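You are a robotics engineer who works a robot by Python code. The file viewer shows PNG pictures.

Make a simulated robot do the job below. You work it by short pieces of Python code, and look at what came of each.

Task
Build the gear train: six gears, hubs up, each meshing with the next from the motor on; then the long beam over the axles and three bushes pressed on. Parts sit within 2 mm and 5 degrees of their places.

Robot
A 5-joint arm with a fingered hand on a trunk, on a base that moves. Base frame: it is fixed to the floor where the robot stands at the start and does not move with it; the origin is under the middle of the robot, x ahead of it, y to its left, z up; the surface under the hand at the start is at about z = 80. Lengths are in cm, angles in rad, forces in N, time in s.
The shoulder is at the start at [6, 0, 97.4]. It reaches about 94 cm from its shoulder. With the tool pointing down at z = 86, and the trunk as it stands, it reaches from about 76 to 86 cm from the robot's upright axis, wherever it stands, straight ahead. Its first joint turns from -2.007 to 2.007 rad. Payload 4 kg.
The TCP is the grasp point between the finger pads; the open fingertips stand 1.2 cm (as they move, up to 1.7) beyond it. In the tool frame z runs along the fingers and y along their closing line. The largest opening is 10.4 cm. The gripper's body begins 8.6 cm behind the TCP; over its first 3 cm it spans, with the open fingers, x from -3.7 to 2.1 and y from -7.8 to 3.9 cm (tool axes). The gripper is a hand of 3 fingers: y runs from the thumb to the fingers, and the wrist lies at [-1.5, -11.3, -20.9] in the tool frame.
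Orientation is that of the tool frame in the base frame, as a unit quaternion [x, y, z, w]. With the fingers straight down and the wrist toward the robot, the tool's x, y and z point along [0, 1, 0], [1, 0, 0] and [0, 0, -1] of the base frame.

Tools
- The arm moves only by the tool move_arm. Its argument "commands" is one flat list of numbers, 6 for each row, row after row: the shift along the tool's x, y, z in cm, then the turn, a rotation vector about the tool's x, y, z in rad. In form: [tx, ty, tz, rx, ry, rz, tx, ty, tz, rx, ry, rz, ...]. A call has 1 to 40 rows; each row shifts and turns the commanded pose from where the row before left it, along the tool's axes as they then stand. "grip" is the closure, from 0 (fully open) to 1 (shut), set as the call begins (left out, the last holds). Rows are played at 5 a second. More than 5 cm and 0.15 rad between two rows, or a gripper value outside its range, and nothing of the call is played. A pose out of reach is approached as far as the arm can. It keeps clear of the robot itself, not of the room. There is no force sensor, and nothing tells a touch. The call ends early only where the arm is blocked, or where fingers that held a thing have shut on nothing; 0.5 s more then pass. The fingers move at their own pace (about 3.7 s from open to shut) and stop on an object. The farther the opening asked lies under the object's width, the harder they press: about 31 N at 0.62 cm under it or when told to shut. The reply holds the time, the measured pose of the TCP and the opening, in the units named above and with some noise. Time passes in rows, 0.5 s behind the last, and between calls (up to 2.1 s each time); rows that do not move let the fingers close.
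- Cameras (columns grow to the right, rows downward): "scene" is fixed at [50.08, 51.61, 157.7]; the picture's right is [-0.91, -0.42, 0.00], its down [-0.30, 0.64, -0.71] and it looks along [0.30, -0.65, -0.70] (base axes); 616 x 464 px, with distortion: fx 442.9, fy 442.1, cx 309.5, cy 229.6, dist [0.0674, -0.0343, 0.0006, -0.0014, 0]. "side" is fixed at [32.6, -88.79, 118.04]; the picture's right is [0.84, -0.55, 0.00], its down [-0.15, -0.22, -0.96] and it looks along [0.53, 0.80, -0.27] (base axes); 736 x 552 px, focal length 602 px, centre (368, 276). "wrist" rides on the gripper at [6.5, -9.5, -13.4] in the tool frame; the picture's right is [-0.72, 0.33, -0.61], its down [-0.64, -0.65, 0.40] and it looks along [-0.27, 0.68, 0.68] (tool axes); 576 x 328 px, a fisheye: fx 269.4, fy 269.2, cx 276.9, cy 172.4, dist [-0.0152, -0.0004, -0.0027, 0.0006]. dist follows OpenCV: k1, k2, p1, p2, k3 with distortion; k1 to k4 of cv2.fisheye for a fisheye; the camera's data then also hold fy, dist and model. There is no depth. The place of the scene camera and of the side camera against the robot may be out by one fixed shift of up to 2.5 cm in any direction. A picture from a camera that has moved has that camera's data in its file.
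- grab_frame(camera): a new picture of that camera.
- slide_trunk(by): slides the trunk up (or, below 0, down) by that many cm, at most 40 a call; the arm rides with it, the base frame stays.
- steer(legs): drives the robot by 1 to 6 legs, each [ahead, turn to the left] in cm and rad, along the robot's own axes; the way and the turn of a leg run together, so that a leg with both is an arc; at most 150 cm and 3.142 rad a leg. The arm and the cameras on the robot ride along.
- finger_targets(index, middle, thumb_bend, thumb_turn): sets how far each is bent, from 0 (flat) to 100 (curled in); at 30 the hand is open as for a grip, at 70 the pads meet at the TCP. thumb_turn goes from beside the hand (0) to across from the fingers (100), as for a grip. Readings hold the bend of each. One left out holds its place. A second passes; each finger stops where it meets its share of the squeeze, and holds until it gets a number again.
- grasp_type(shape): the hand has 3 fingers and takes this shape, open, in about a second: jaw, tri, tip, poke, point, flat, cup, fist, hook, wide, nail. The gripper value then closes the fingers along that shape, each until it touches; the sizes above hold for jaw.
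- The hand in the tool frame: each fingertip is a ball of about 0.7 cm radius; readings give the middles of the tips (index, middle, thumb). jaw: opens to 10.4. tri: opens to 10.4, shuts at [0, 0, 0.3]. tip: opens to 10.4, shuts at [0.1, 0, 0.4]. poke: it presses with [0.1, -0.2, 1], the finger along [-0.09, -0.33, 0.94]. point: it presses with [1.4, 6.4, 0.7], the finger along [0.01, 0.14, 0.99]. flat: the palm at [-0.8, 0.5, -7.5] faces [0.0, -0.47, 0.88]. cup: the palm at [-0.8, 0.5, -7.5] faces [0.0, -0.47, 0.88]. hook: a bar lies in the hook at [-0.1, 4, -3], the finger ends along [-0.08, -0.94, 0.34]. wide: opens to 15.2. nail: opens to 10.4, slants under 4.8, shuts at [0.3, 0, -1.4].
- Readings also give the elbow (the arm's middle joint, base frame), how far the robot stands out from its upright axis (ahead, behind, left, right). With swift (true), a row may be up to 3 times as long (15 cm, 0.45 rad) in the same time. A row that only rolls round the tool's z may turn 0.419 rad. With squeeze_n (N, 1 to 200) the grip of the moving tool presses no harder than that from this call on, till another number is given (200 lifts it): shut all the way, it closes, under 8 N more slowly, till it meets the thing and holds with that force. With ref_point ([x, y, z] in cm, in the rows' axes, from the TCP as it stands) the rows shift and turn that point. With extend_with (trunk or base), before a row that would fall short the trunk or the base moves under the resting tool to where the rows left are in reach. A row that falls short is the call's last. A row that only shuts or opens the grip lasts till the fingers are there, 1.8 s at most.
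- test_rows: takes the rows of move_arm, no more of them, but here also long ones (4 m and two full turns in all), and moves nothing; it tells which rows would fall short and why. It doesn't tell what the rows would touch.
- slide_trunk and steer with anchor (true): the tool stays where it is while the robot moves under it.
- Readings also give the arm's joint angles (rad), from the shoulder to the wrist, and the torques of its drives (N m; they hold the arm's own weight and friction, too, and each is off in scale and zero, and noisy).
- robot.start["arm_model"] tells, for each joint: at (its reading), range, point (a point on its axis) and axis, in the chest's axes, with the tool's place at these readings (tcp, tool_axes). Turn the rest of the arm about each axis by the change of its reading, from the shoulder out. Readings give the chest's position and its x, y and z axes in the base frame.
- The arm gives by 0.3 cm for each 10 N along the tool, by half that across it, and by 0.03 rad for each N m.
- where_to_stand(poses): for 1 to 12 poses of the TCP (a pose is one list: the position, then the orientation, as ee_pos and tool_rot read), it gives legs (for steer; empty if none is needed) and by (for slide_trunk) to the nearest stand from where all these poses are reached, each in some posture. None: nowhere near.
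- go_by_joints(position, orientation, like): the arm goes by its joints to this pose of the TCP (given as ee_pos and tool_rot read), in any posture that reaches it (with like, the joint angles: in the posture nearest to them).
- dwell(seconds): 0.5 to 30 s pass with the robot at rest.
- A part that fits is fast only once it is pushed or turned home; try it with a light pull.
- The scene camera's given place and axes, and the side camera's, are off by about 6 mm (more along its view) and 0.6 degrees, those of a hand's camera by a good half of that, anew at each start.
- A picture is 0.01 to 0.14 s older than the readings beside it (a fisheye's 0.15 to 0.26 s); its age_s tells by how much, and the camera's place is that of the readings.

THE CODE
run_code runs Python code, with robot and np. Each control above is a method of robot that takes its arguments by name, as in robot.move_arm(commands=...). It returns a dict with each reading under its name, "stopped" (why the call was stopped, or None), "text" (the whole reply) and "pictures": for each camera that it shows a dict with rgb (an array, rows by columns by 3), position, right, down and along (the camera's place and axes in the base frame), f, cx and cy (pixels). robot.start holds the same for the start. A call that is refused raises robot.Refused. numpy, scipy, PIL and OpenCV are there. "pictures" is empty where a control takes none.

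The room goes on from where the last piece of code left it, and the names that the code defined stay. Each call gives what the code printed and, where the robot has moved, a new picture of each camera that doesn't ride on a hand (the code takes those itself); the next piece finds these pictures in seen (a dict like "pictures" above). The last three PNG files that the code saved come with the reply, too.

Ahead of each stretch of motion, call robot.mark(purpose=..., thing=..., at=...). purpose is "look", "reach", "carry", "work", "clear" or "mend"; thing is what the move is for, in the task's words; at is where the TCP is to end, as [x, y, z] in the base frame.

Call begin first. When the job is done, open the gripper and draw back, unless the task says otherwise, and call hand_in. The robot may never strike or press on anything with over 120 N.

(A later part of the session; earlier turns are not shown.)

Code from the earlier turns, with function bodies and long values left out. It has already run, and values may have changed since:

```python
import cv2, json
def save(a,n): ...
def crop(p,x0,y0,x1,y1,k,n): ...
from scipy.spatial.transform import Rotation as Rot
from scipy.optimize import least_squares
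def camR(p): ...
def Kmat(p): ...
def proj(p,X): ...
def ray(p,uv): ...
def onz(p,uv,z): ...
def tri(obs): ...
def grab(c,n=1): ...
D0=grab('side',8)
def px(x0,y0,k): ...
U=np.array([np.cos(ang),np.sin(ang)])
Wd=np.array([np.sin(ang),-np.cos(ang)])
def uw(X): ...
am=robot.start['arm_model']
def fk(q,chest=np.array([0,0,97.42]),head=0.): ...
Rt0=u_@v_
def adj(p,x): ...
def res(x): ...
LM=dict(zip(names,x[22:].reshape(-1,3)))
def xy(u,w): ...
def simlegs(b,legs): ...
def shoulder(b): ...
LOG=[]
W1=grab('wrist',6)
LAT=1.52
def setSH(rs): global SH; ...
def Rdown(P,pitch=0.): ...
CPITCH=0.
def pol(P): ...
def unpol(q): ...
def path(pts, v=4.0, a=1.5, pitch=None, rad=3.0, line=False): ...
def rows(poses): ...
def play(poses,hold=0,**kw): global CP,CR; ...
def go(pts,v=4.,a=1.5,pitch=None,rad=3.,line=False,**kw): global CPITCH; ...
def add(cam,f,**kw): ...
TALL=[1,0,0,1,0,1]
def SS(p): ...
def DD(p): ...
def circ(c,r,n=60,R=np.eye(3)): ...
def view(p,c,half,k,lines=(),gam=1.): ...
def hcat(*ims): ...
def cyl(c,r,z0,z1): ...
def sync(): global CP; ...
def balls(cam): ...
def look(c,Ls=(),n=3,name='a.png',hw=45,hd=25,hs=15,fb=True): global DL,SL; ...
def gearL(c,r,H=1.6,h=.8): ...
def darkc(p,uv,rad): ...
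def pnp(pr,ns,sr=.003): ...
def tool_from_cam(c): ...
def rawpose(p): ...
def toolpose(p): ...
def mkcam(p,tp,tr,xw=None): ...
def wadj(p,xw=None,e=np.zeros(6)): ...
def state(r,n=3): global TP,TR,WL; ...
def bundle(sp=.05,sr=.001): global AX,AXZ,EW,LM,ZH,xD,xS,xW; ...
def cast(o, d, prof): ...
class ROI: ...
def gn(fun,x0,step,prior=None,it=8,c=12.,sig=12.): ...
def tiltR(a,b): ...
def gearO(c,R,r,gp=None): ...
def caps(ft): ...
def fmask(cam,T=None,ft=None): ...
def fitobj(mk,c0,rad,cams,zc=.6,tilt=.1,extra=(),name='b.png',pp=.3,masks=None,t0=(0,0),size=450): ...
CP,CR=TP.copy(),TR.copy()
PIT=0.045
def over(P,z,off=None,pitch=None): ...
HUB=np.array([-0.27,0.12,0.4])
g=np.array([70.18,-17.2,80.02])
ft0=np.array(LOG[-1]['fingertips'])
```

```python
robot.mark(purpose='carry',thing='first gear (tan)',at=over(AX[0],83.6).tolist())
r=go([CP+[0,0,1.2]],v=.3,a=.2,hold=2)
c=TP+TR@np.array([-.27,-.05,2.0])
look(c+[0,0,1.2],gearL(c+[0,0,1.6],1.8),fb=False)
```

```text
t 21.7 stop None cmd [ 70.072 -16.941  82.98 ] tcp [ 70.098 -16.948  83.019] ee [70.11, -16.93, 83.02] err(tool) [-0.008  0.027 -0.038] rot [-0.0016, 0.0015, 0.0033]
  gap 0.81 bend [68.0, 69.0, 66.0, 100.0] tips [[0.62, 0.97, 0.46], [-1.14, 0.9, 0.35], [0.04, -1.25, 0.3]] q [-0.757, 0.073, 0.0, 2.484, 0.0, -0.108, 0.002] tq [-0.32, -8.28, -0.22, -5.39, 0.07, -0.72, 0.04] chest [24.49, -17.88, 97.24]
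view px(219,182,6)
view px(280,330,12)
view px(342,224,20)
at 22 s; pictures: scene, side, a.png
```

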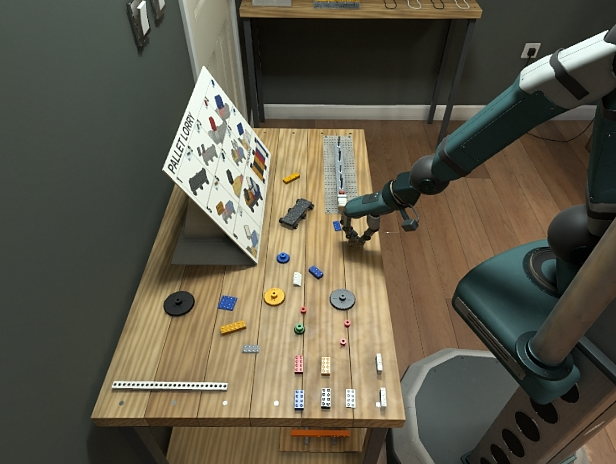

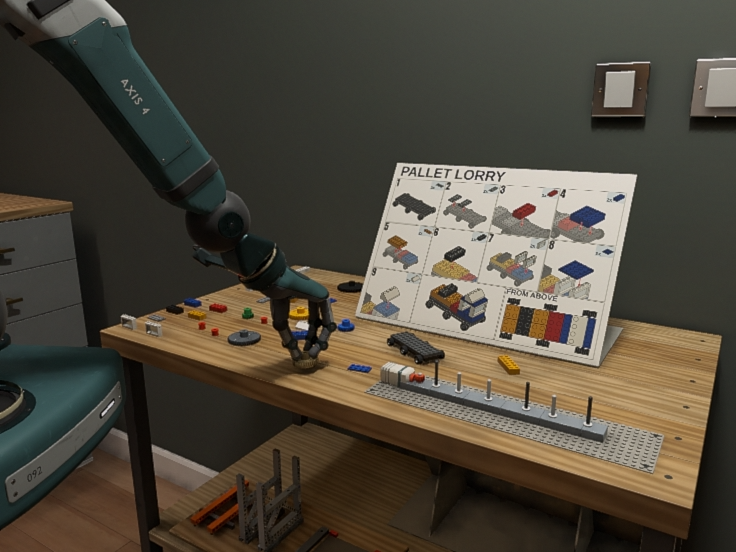

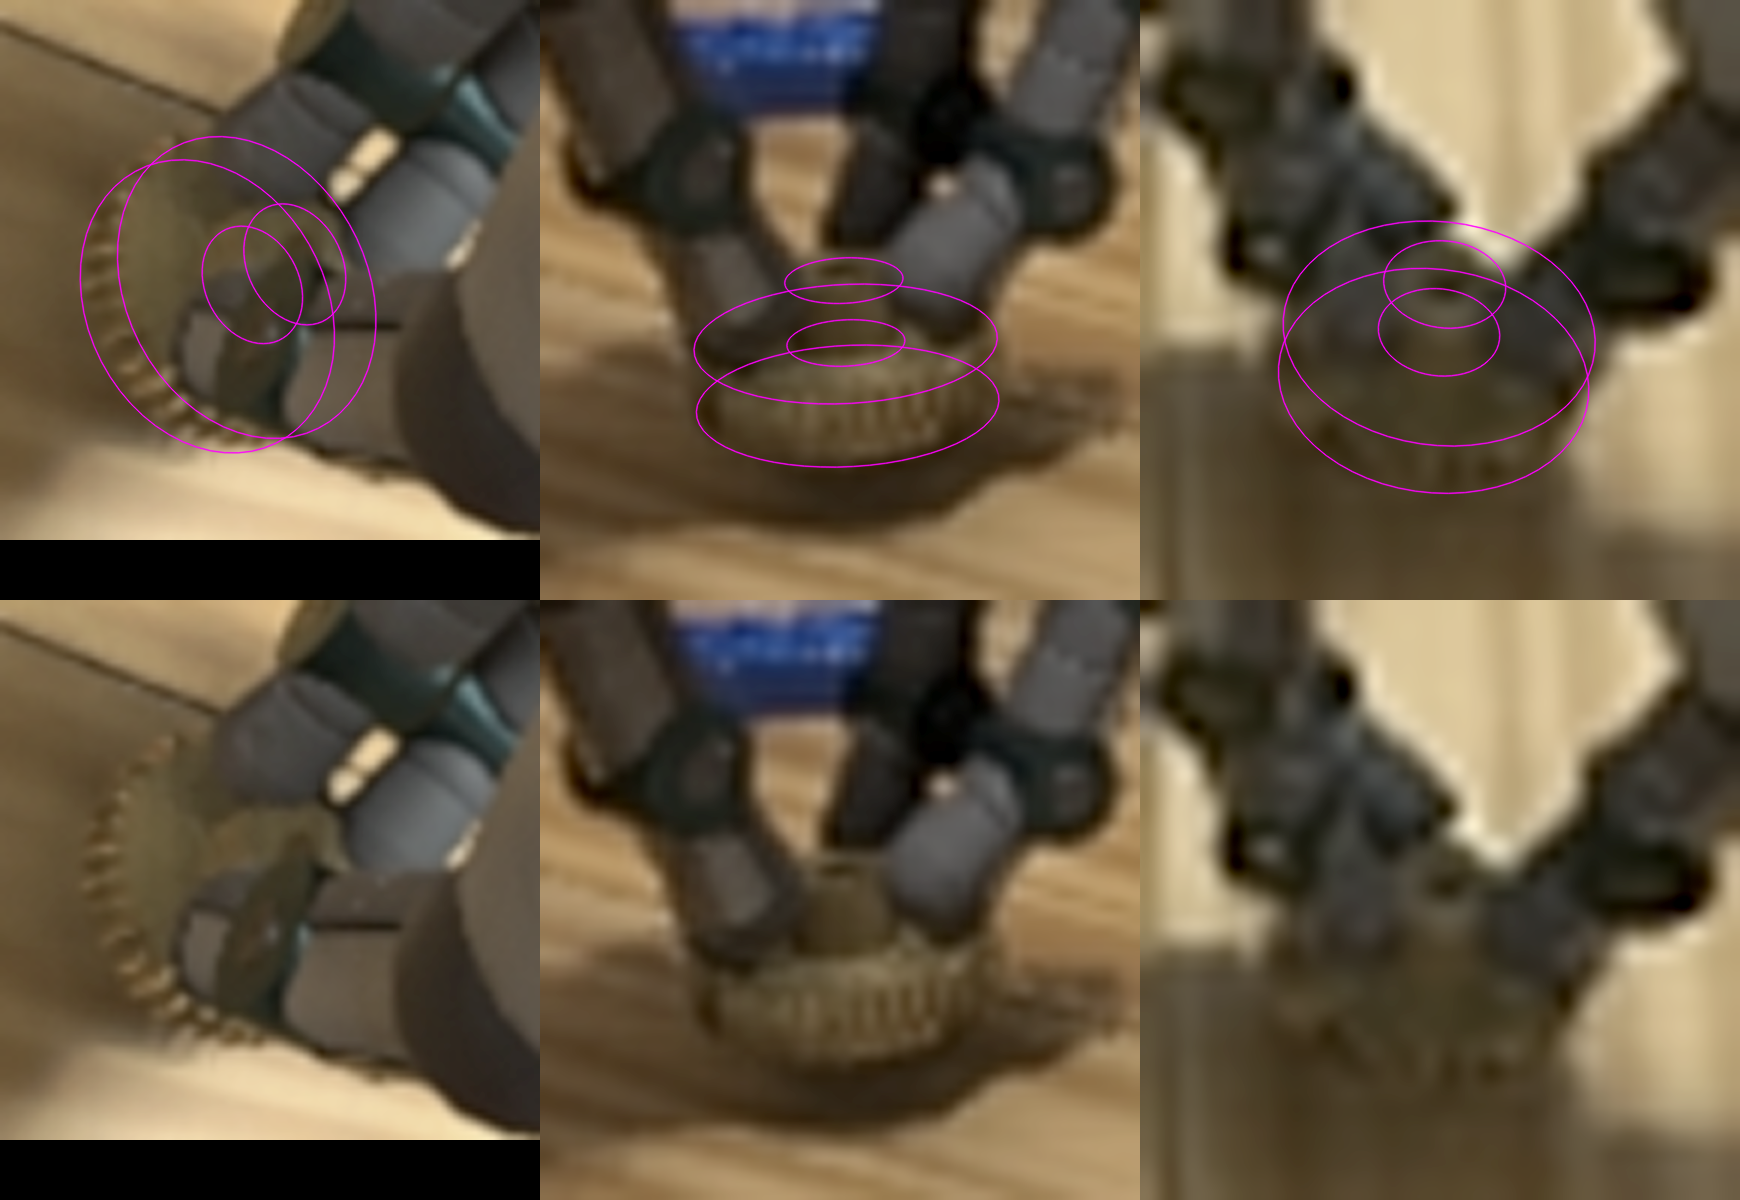

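```python
Wa=WL
GB=np.array([-.27,-.05,2.0])
T=over(AX[0],87.3,GB)
r=go([CP+[0.3,-1,3.2],T+[-1,2,.2],T],v=2,a=.6,rad=2,hold=2)
c=TP+TR@GB
look(c+[0,0,.4],gearL(c+[0,0,1.6],1.8)+cyl(AX[0],.23,AXZ[3],AX[0][2]),fb=False)
save(hcat(view(Wa,(262,225),45,7,gam=.7),view(WL,(262,225),45,7,gam=.7)),'b.png')
crop(WL,0,0,576,328,3,'c.png')
```

```text
t 25.0 stop None cmd [ 80.684 -33.401  87.3  ] tcp [ 80.715 -33.42   87.299] ee [80.73, -33.43, 87.29] err(tool) [-0.011  0.035  0.003] rot [0.0009, -0.0003, 0.0023]
  gap 0.87 bend [70.0, 69.0, 66.0, 100.0] tips [[0.6, 0.92, 0.35], [-1.14, 0.9, 0.35], [-0.1, -1.34, 0.26]] q [-0.428, 0.257, 0.0, 2.066, 0.0, 0.129, 0.0] tq [0.02, -12.98, 0.0, -6.24, 0.09, -0.81, -0.02] chest [24.48, -17.88, 97.24]
view px(212,186,6)
view px(412,329,12)
view px(327,160,20)
view px(217,180,7)
view px(217,180,7)
at 25 s; pictures: scene, side, a.png, b.png, c.png
```

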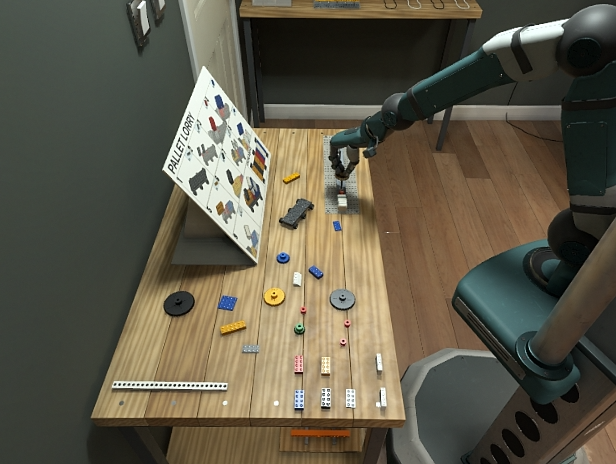

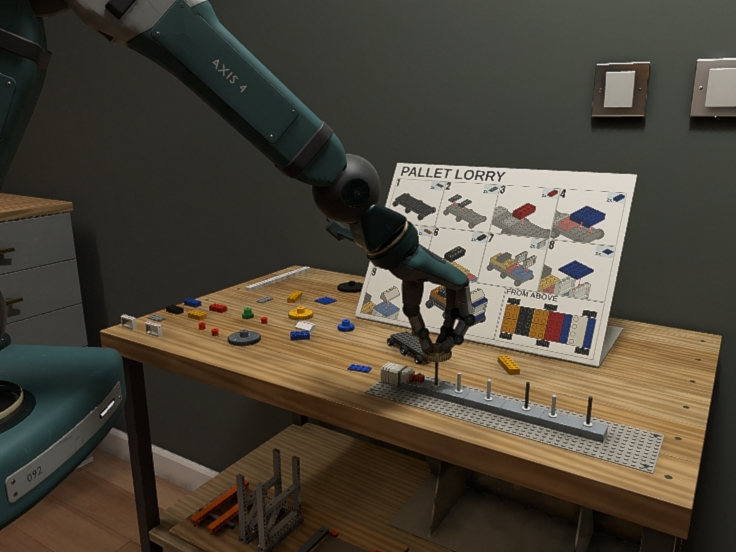

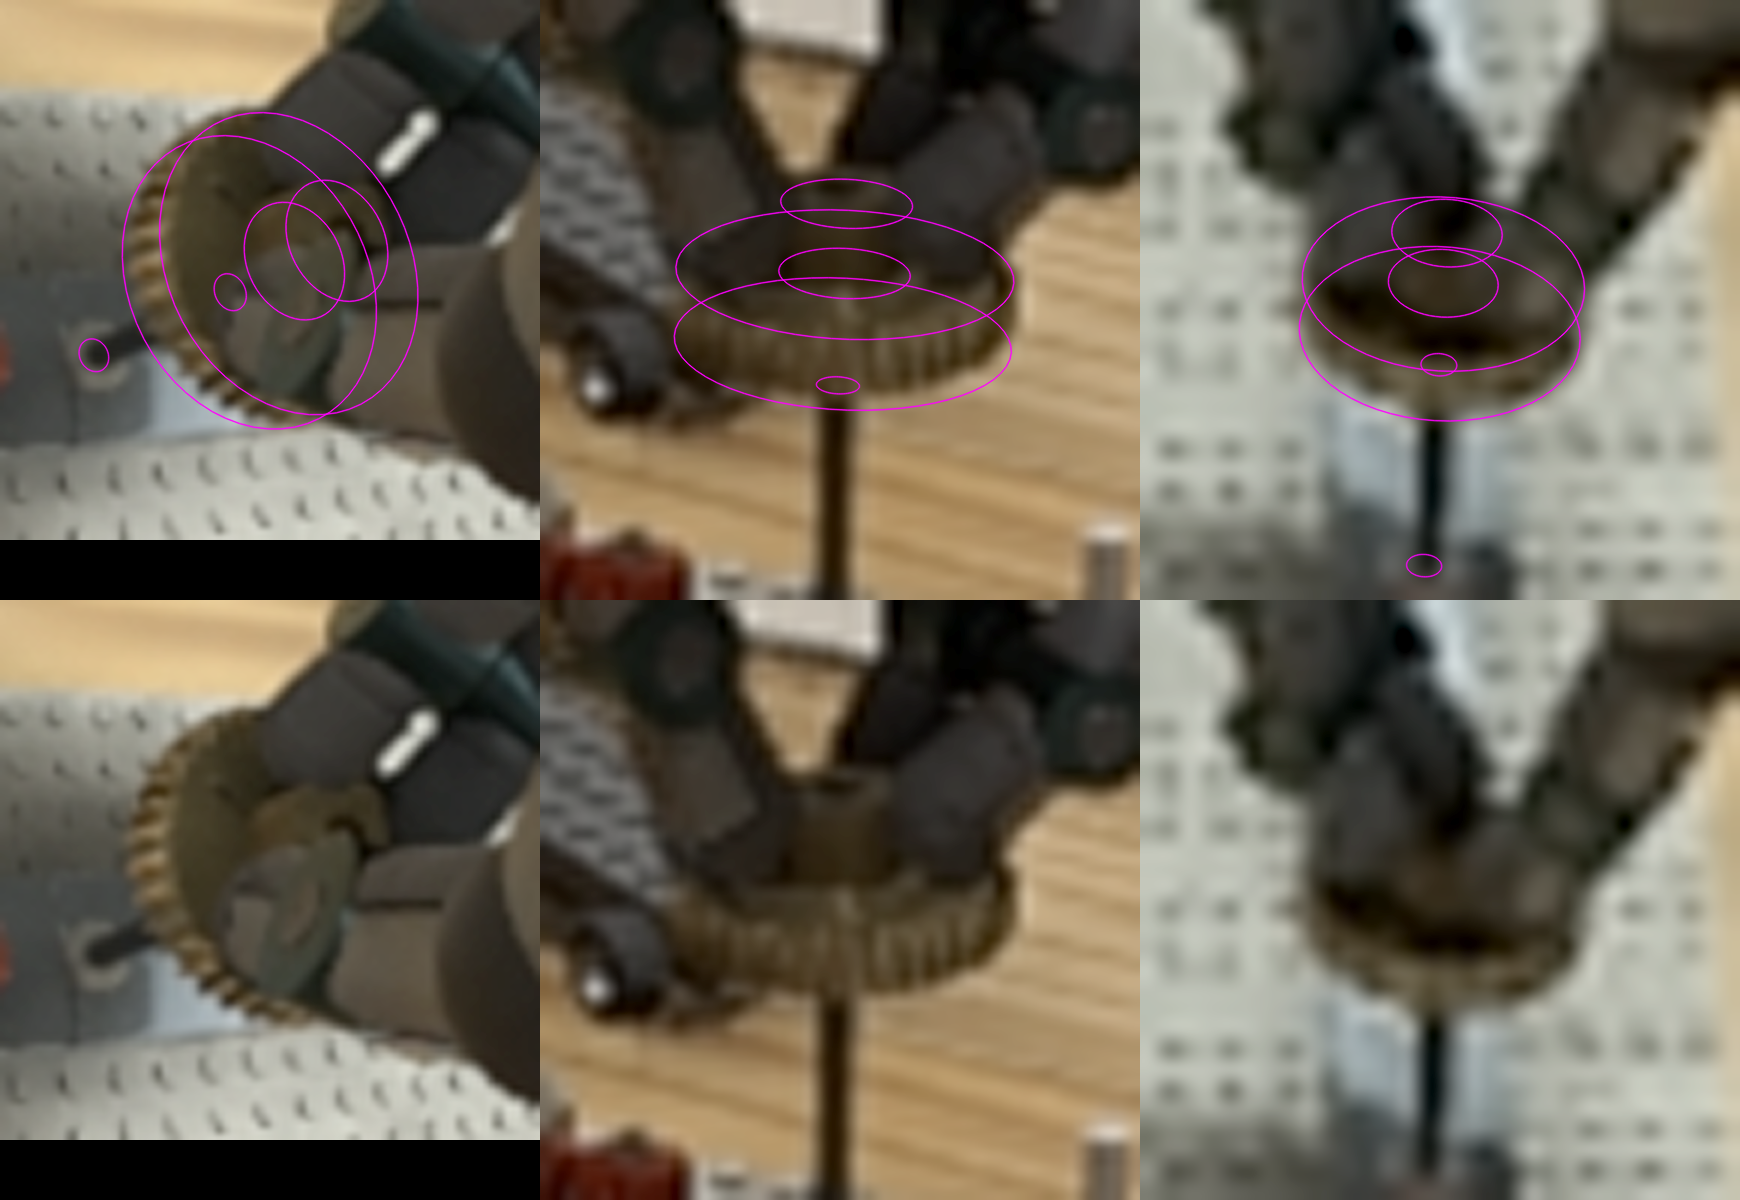

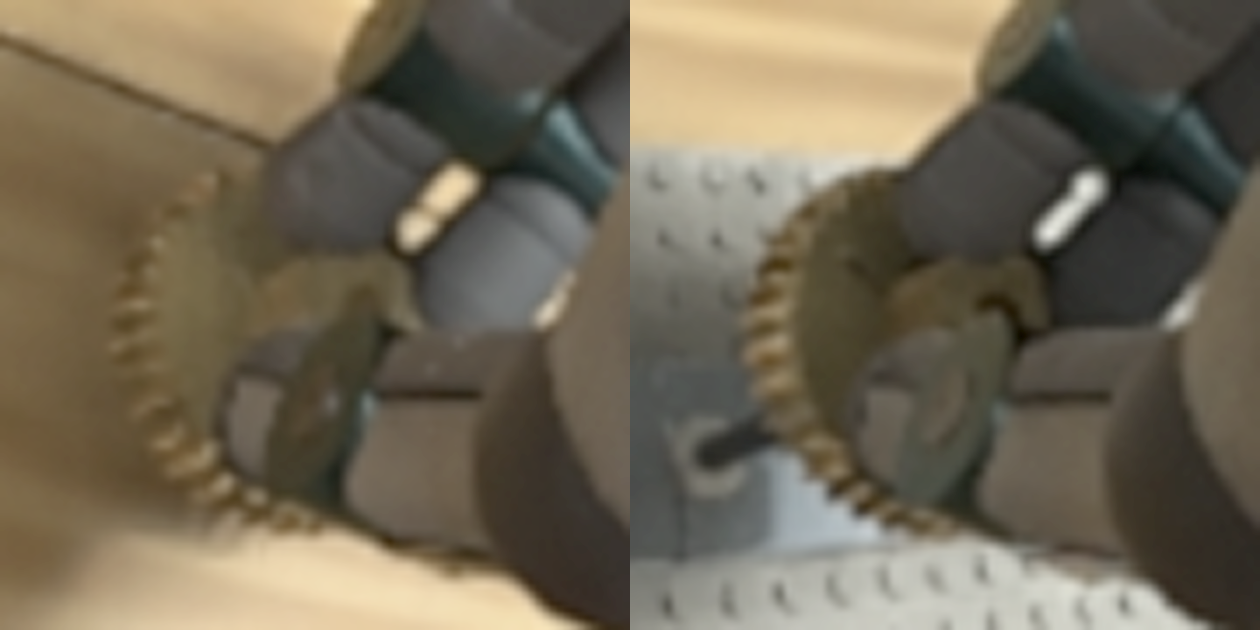

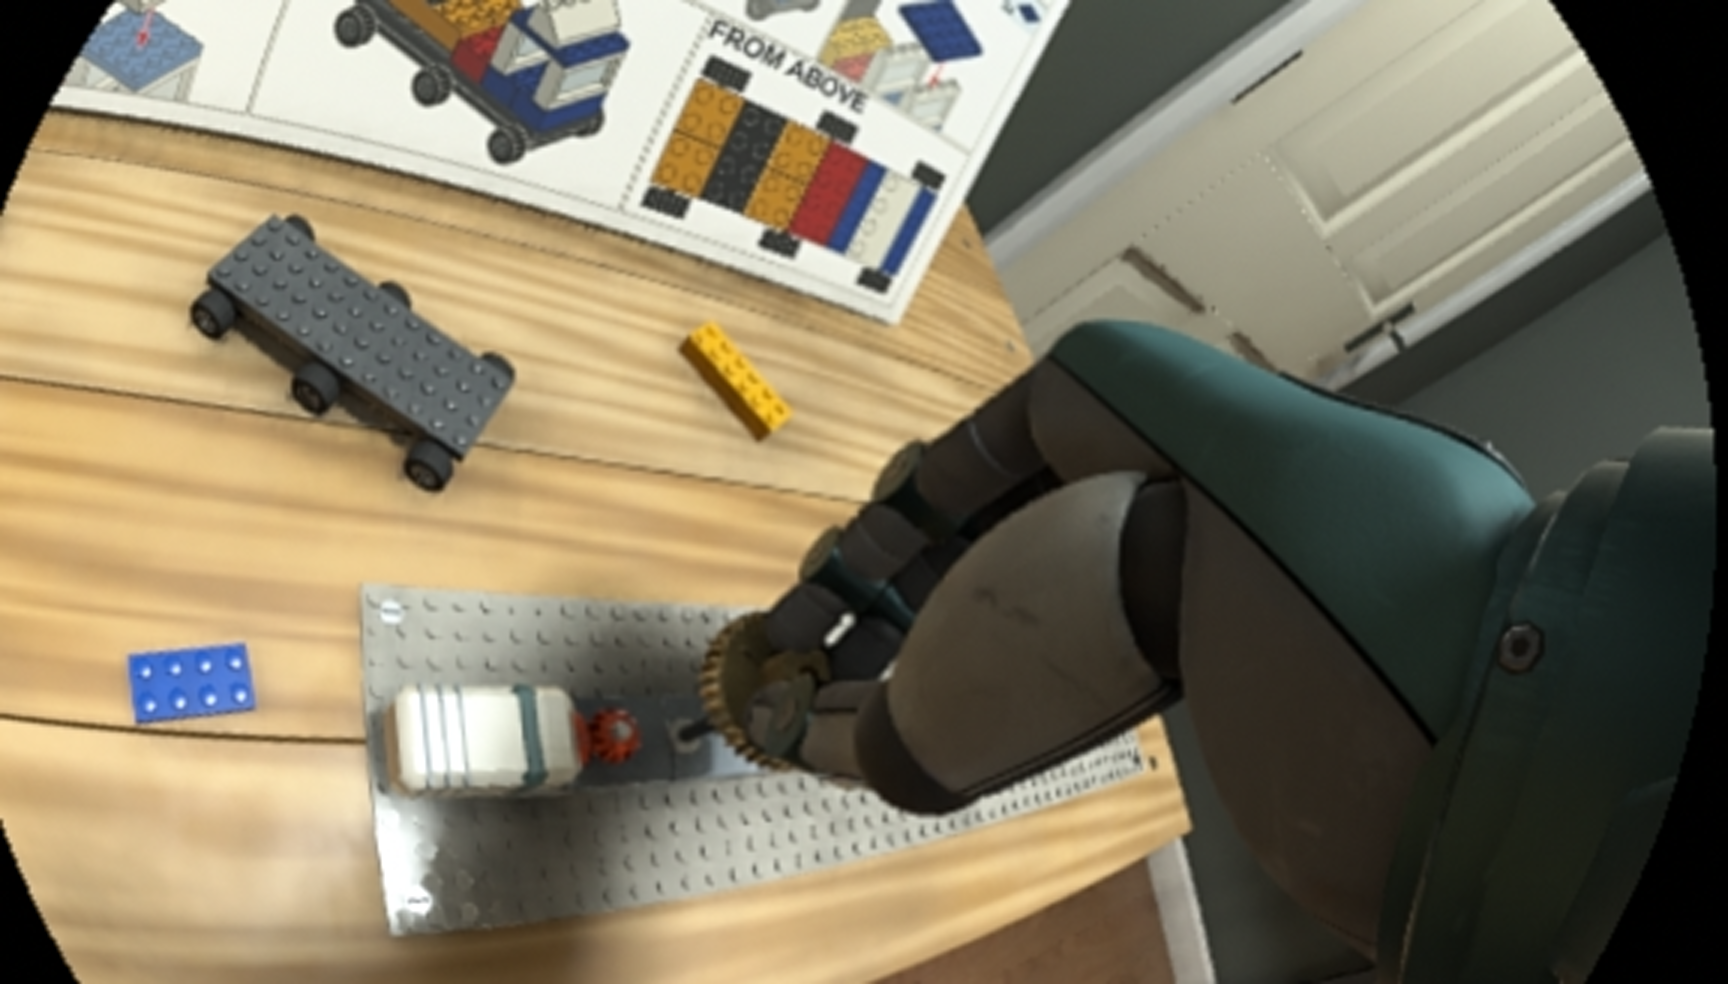

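```python
W5=WL;D5=DL;S5=SL
def axleO(c,tall,p=(.225,.5,.08,0.)):
    r,rw,hw,dh=p; H=(3.34 if tall else 2.44)+dh
    return (np.array(c),np.eye(3),[(-hw,rw),(0,rw),(0,r),(H-.05,r),(H,r-.05),(H,0)],[1,1,2,3,3])
def nearmask(R_,A,k=3):
    m=cv2.dilate((A[...,1:].sum(-1)>.3).astype(np.uint8),np.ones((2*k+1,2*k+1),np.uint8))>0; R_.ok&=m
im=[]
for nm,cam in [('D',DD(D0)),('W1',wadj(W1,None,EW[1]))]:
    for i in range(6):
        c=LM['a%db'%(i+1)]; R_=ROI(cam,c+[0,0,1.4],1.3,ss=4,hy=2.1); nearmask(R_,R_.layers([axleO(c,TALL[i])]))
        x,sd,cs=gn(lambda x:R_.resid(R_.layers([axleO(x[:3],TALL[i],x[3:])])),np.r_[c,.225,.5,.08,0],[.02]*7,[.1]*3+[.05,.1,.03,.1])
        d=x[:3]-c; print(nm,i,'du,dw,dz',np.r_[d[:2]@U,d[:2]@Wd,d[2]],x[3:]); im.append(R_.show(240))
save(hcat(*im),'a.png')
x=fitobj(lambda c,R:gearO(c,R,1.8),TP+TR@GB,2.1,[wadj(WL),DD(DL),SS(SL)],extra=[axleO(LM['a1b'],1)[:3]+([6]*5,)])
print('in tool',TR.T@(x[:3]-TP),TR.T@tiltR(*x[3:])[:,2],'vs axle',x[:3]-AX[0])
```

```text
D 0 du,dw,dz [-0.014  0.004  0.011] [0.189 0.492 0.016 0.096]
D 1 du,dw,dz [-0.023  0.008  0.032] [ 0.227  0.471 -0.004  0.006]
D 2 du,dw,dz [ 0.023 -0.015 -0.007] [0.221 0.47  0.01  0.036]
D 3 du,dw,dz [ 0.089 -0.023 -0.018] [0.197 0.458 0.033 0.007]
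D 4 du,dw,dz [ 0.067 -0.012 -0.002] [0.226 0.47  0.022 0.017]
D 5 du,dw,dz [ 0.019 -0.008  0.024] [0.204 0.458 0.026 0.037]
W1 0 du,dw,dz [ 0.009 -0.054 -0.017] [0.207 0.461 0.043 0.027]
W1 1 du,dw,dz [-0.002 -0.053  0.057] [ 0.201  0.484  0.033 -0.031]
W1 2 du,dw,dz [-0.034 -0.052  0.053] [ 0.182  0.468  0.015 -0.034]
W1 3 du,dw,dz [ 0.023 -0.02  -0.041] [0.181 0.485 0.03  0.056]
W1 4 du,dw,dz [0.046 0.022 0.011] [ 0.209  0.535  0.039 -0.069]
W1 5 du,dw,dz [ 0.048  0.029 -0.004] [0.185 0.52  0.041 0.034]
fit [ 80.775 -33.621  85.462   0.044  -0.06 ] sd [0.005 0.006 0.006 0.005 0.006] cost 8768.7
in tool [-0.179  0.028  1.84 ] [-0.058 -0.003 -0.998] vs axle [0.12  0.051 0.66 ]
at 25 s; pictures: a.png, b.png
```

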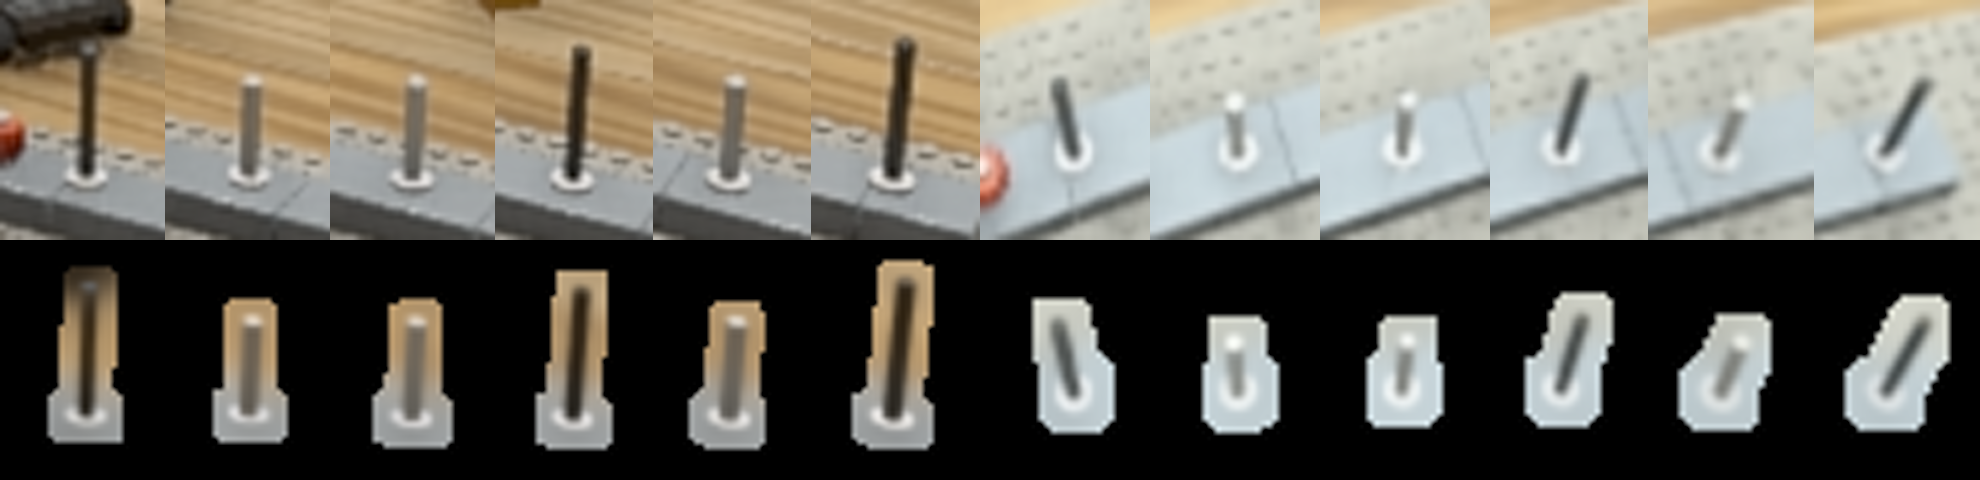

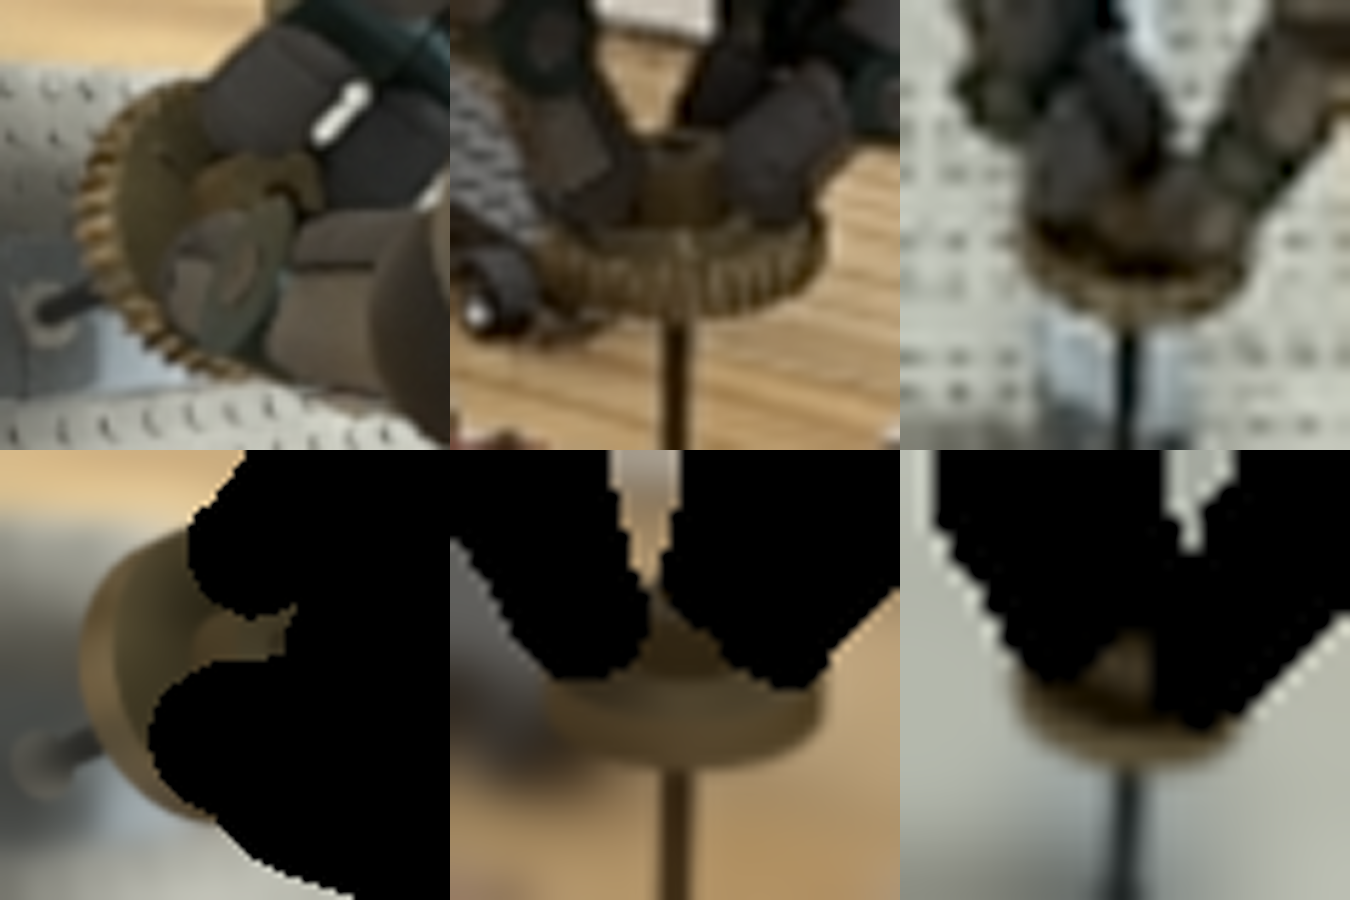

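```python
AXR=Rt0.T@np.array(am['axis'][6]); AXR[0]=0; AXR/=np.linalg.norm(AXR); WRI=np.array([-LAT,-11.34,-20.9])
def Rdown(P,ori=(0.,0.)):
    pitch,roll=(ori,0.) if np.isscalar(ori) else ori
    R=np.array([[0,1,0],[1,0,0],[0,0,-1.]]).T@Rot.from_rotvec([-pitch,0,0]).as_matrix()@Rot.from_rotvec(AXR*roll).as_matrix()
    lat=-(R@WRI)[1]; d=np.array(P[:2])-SH; h=np.arctan2(d[1],d[0])-np.arcsin(lat/np.linalg.norm(d))
    return Rot.from_euler('z',h).as_matrix()@R
CORI=np.array([CPITCH,0.])
def path(pts,v=4.,a=1.5,ori=None,rad=3.,line=False,nmin=1):
    ori=CORI if ori is None else np.array(ori,float)
    pts=[CP]+[np.array(p,float) for p in pts]
    f,g=((lambda p:np.array(p)),(lambda p:p)) if line else (pol,unpol)
    Q=[f(p) for p in pts]; L=[max(np.linalg.norm(pts[i+1]-pts[i]),1e-6) for i in range(len(pts)-1)]
    dense=[Q[0]]; T=np.linspace(0,1,40)[1:,None]
    for i in range(1,len(Q)):
        if i<len(Q)-1:
            A=Q[i]+(Q[i-1]-Q[i])*min(.5,rad/L[i-1]); B=Q[i]+(Q[i+1]-Q[i])*min(.5,rad/L[i])
            dense+=list(dense[-1]+(A-dense[-1])*T); dense+=list((1-T)**2*A+2*T*(1-T)*Q[i]+T**2*B)
        else: dense+=list(dense[-1]+(Q[i]-dense[-1])*T)
    D=np.array([g(q) for q in dense]); s=np.r_[0,np.cumsum(np.linalg.norm(np.diff(D,axis=0),axis=1)+1e-9)]
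    n=nmin
    while True:
        k=np.arange(1,n+1); st=np.minimum(np.minimum(k,k[::-1])*a-a*.4,v)
        if st.sum()>=s[-1] and abs(ori-CORI).max()*st.max()/st.sum()<.06: break
        n+=1
    out=[]
    for t in np.cumsum(st)/st.sum():
        P=np.array([np.interp(t*s[-1],s,D[:,j]) for j in range(3)]); out.append((P,Rdown(P,CORI+(ori-CORI)*t)))
    return out
def go(pts,v=4.,a=1.5,ori=None,rad=3.,line=False,nmin=1,**kw):
    global CORI,CP,CR
    r=play(path(pts,v,a,ori,rad,line,nmin),**kw)
    if ori is not None: CORI=np.array(ori,float)
    if r['stopped'] and 'measured one' in r['stopped']: CP,CR=TP.copy(),TR.copy()
    return r
def at(X,off,ori=None):
    # TCP place that brings the tool point off to X
    ori=CORI if ori is None else ori; T=np.array(X,float)
    for _ in range(4): T=np.array(X)-Rdown(T,ori)@np.array(off)
    return T
def level(n):
    return least_squares(lambda o:(Rdown(CP,o)@n)[:2],CORI).x
def axleO(c,tall,p=(.205,.475,.03,0.02)):
    r,rw,hw,dh=p; H=(3.34 if tall else 2.44)+dh
    return (np.array(c),np.eye(3),[(-hw,rw),(0,rw),(0,r),(H-.05,r),(H,r-.05),(H,0)],[1,1,2,3,3])
def relab(o,k): return o[:3]+([l+k for l in o[3]],)
def wristfix(objs,c,rad,held=None,name=None):
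    cam=wadj(WL); R_=ROI(cam,np.array(c),rad,mask=fmask(cam)); nearmask(R_,R_.layers(objs),3)
    if held is not None:
        R_.ok&=~(cv2.dilate((R_.layers([held])[...,0]<.8).astype(np.uint8),np.ones((5,5),np.uint8))>0)
    x,sd,cs=gn(lambda x:R_.resid(R_.layers(objs,o=cam['position']+x)),np.zeros(3),[.02]*3,[.02]*3,it=10)
    d=np.array(c)-cam['position']; d/=np.linalg.norm(d); x=x-d*(d@x)
    print('wrist shift',x); 
    if name: save(R_.show(),name)
    return wadj(WL,None,np.r_[x,0,0,0])
wc=wristfix([axleO(LM['a1b'],1)],LM['a1b']+[0,0,.5],1.5,gearO(x[:3],tiltR(*x[3:]),1.8),'c.png')
def gearLR(x,r):
    R=tiltR(*x[3:5]); return [circ(x[:3]+R[:,2]*z,rr,60,R) for z,rr in((.05,r),(.75,r),(.75,.7),(1.62,.7),(1.67,.24))]
x=fitobj(lambda c,R:gearO(c,R,1.8),x[:3],2.1,[wc,DD(DL),SS(SL)],extra=[relab(axleO(LM['a1b'],1),5)],t0=x[3:])
print('vs axle',x[:3]-AX[0])
save(hcat(view(wc,x[:3]+[0,0,.8],32,10,gearLR(x,1.8),.6),view(DD(DL),x[:3]+[0,0,.8],20,16,gearLR(x,1.8),.6),view(SS(SL),x[:3]+[0,0,.8],12,24,gearLR(x,1.8),.6)),'a.png')
```

```text
wrist shift [-0.01   0.039 -0.024]
fit [ 80.77  -33.591  85.447   0.037  -0.062] sd [0.005 0.006 0.006 0.005 0.006] cost 7829.5
vs axle [0.114 0.081 0.645]
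view px(230,195,10)
view px(417,330,16)
view px(329,161,24)
at 25 s; pictures: c.png, b.png, a.png
```

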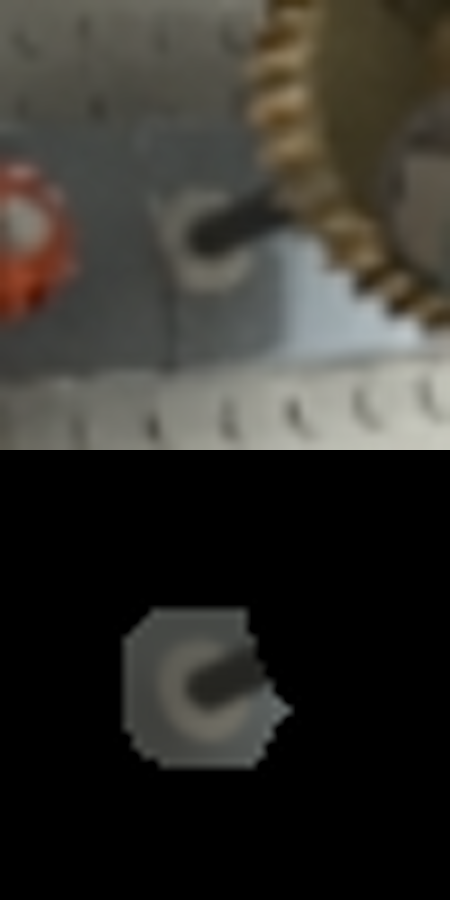

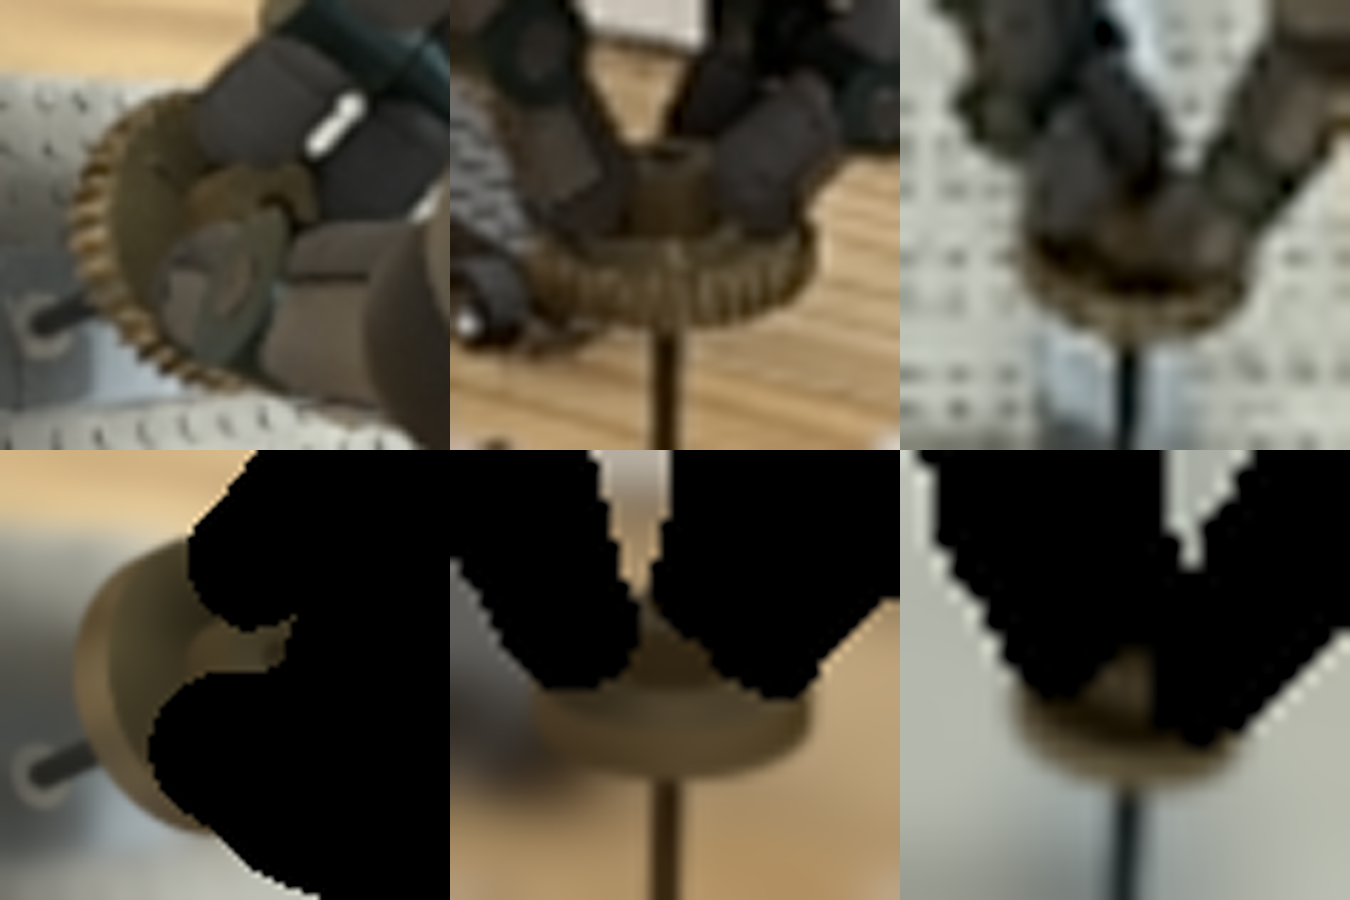

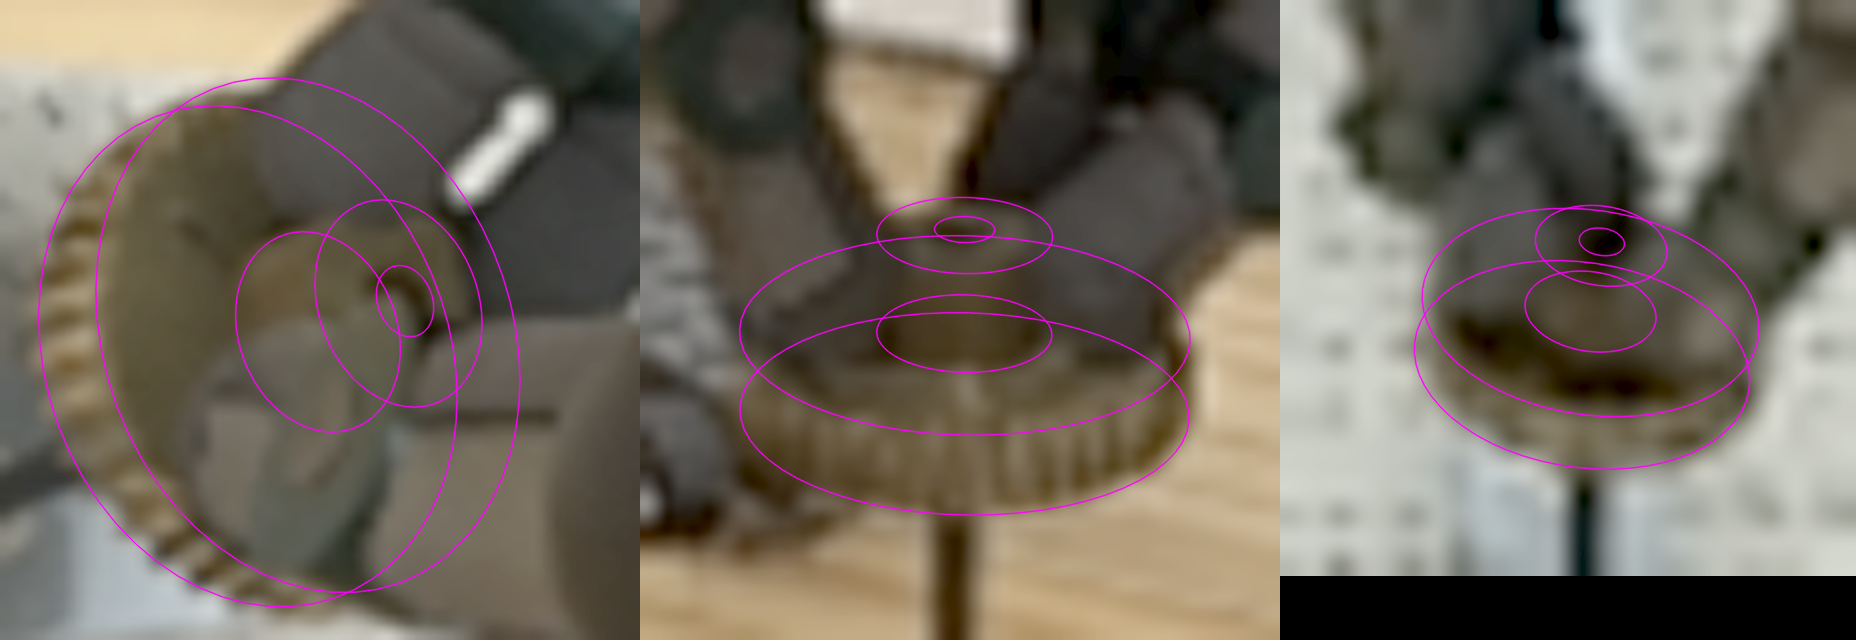

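```python
def inhand(x):
    # held thing in the frame of the commanded pose (takes up the arm's own error)
    return CR.T@(x[:3]-CP),CR.T@tiltR(*x[3:5])[:,2]
def pred(off,n):
    a=CR@n; return np.r_[CP+CR@off,-a[1],a[0]]
def meas_gear(i,r_,x0,others=(),fix=True,tilt=.1):
    global DL,SL,WC
    DL=grab('side',3);SL=grab('scene',3); ab=LM['a%db'%(i+1)]; ax=axleO(ab,TALL[i])
    WC=wristfix([ax],ab+[0,0,.5],1.5,gearO(x0[:3],tiltR(*x0[3:]),r_)) if fix is True else wadj(WL) if fix is False else fix
    x=fitobj(lambda c,R:gearO(c,R,r_),x0[:3],r_+.3,[WC,DD(DL),SS(SL)],extra=[relab(ax,5)]+[relab(o,8) for o in others],t0=x0[3:],tilt=tilt,size=330)
    print('vs axle top',x[:3]-AX[i],'above seat',x[2]-ab[2],'vs pred',x-x0)
    Ls=gearLR(x,r_)+[(circ(ab,.475),(0,255,0))]; c=x[:3]+[0,0,.6]; hw=int(r_*16+14); hd=int(r_*8+9); hs=int(r_*4+7)
    save(np.vstack([hcat(*[view(cm,c,h,300//h,L,.65) for cm,h in((WC,hw),(DD(DL),hd),(SS(SL),hs))]) for L in(Ls,())]),'a.png'); return x
off,n=inhand(x); ori=CORI+.8*(level(n)-CORI); print(off,n,ori)
r=go([at(AX[0]+[0,0,.2],off,ori)],v=.3,a=.2,ori=ori,hold=2)
x=meas_gear(0,1.8,pred(off,n))
```

```text
[-0.163  0.047  1.857] [-0.051 -0.006 -0.999] [ 0.005 -0.069]
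t 26.1 stop None cmd [ 80.648 -33.425  86.851] tcp [ 80.734 -33.435  86.825] ee [80.73, -33.44, 86.83] err(tool) [0.009 0.086 0.026] rot [0.0015, 0.0001, 0.0014]
  gap 0.87 bend [70.0, 69.0, 66.0, 100.0] tips [[0.6, 0.92, 0.35], [-1.14, 0.9, 0.35], [-0.1, -1.34, 0.26]] q [-0.433, 0.276, 0.0, 2.035, 0.0, 0.18, -0.068] tq [-0.5, -12.47, -0.12, -6.83, 0.04, -0.77, -0.04] chest [24.48, -17.88, 97.24]
wrist shift [-0.037  0.023 -0.028]
fit [ 80.646 -33.651  85.002   0.001  -0.008] sd [0.005 0.006 0.006 0.005 0.006] cost 8612.3
vs axle top [-0.01   0.021  0.2  ] above seat 3.543771176090459 vs pred [-0.01   0.021 -0.    -0.006  0.005]
view px(218,186,7)
view px(413,332,13)
view px(328,161,21)
view px(218,186,7)
view px(413,332,13)
view px(328,161,21)
at 26 s; pictures: scene, side, b.png, a.png
```

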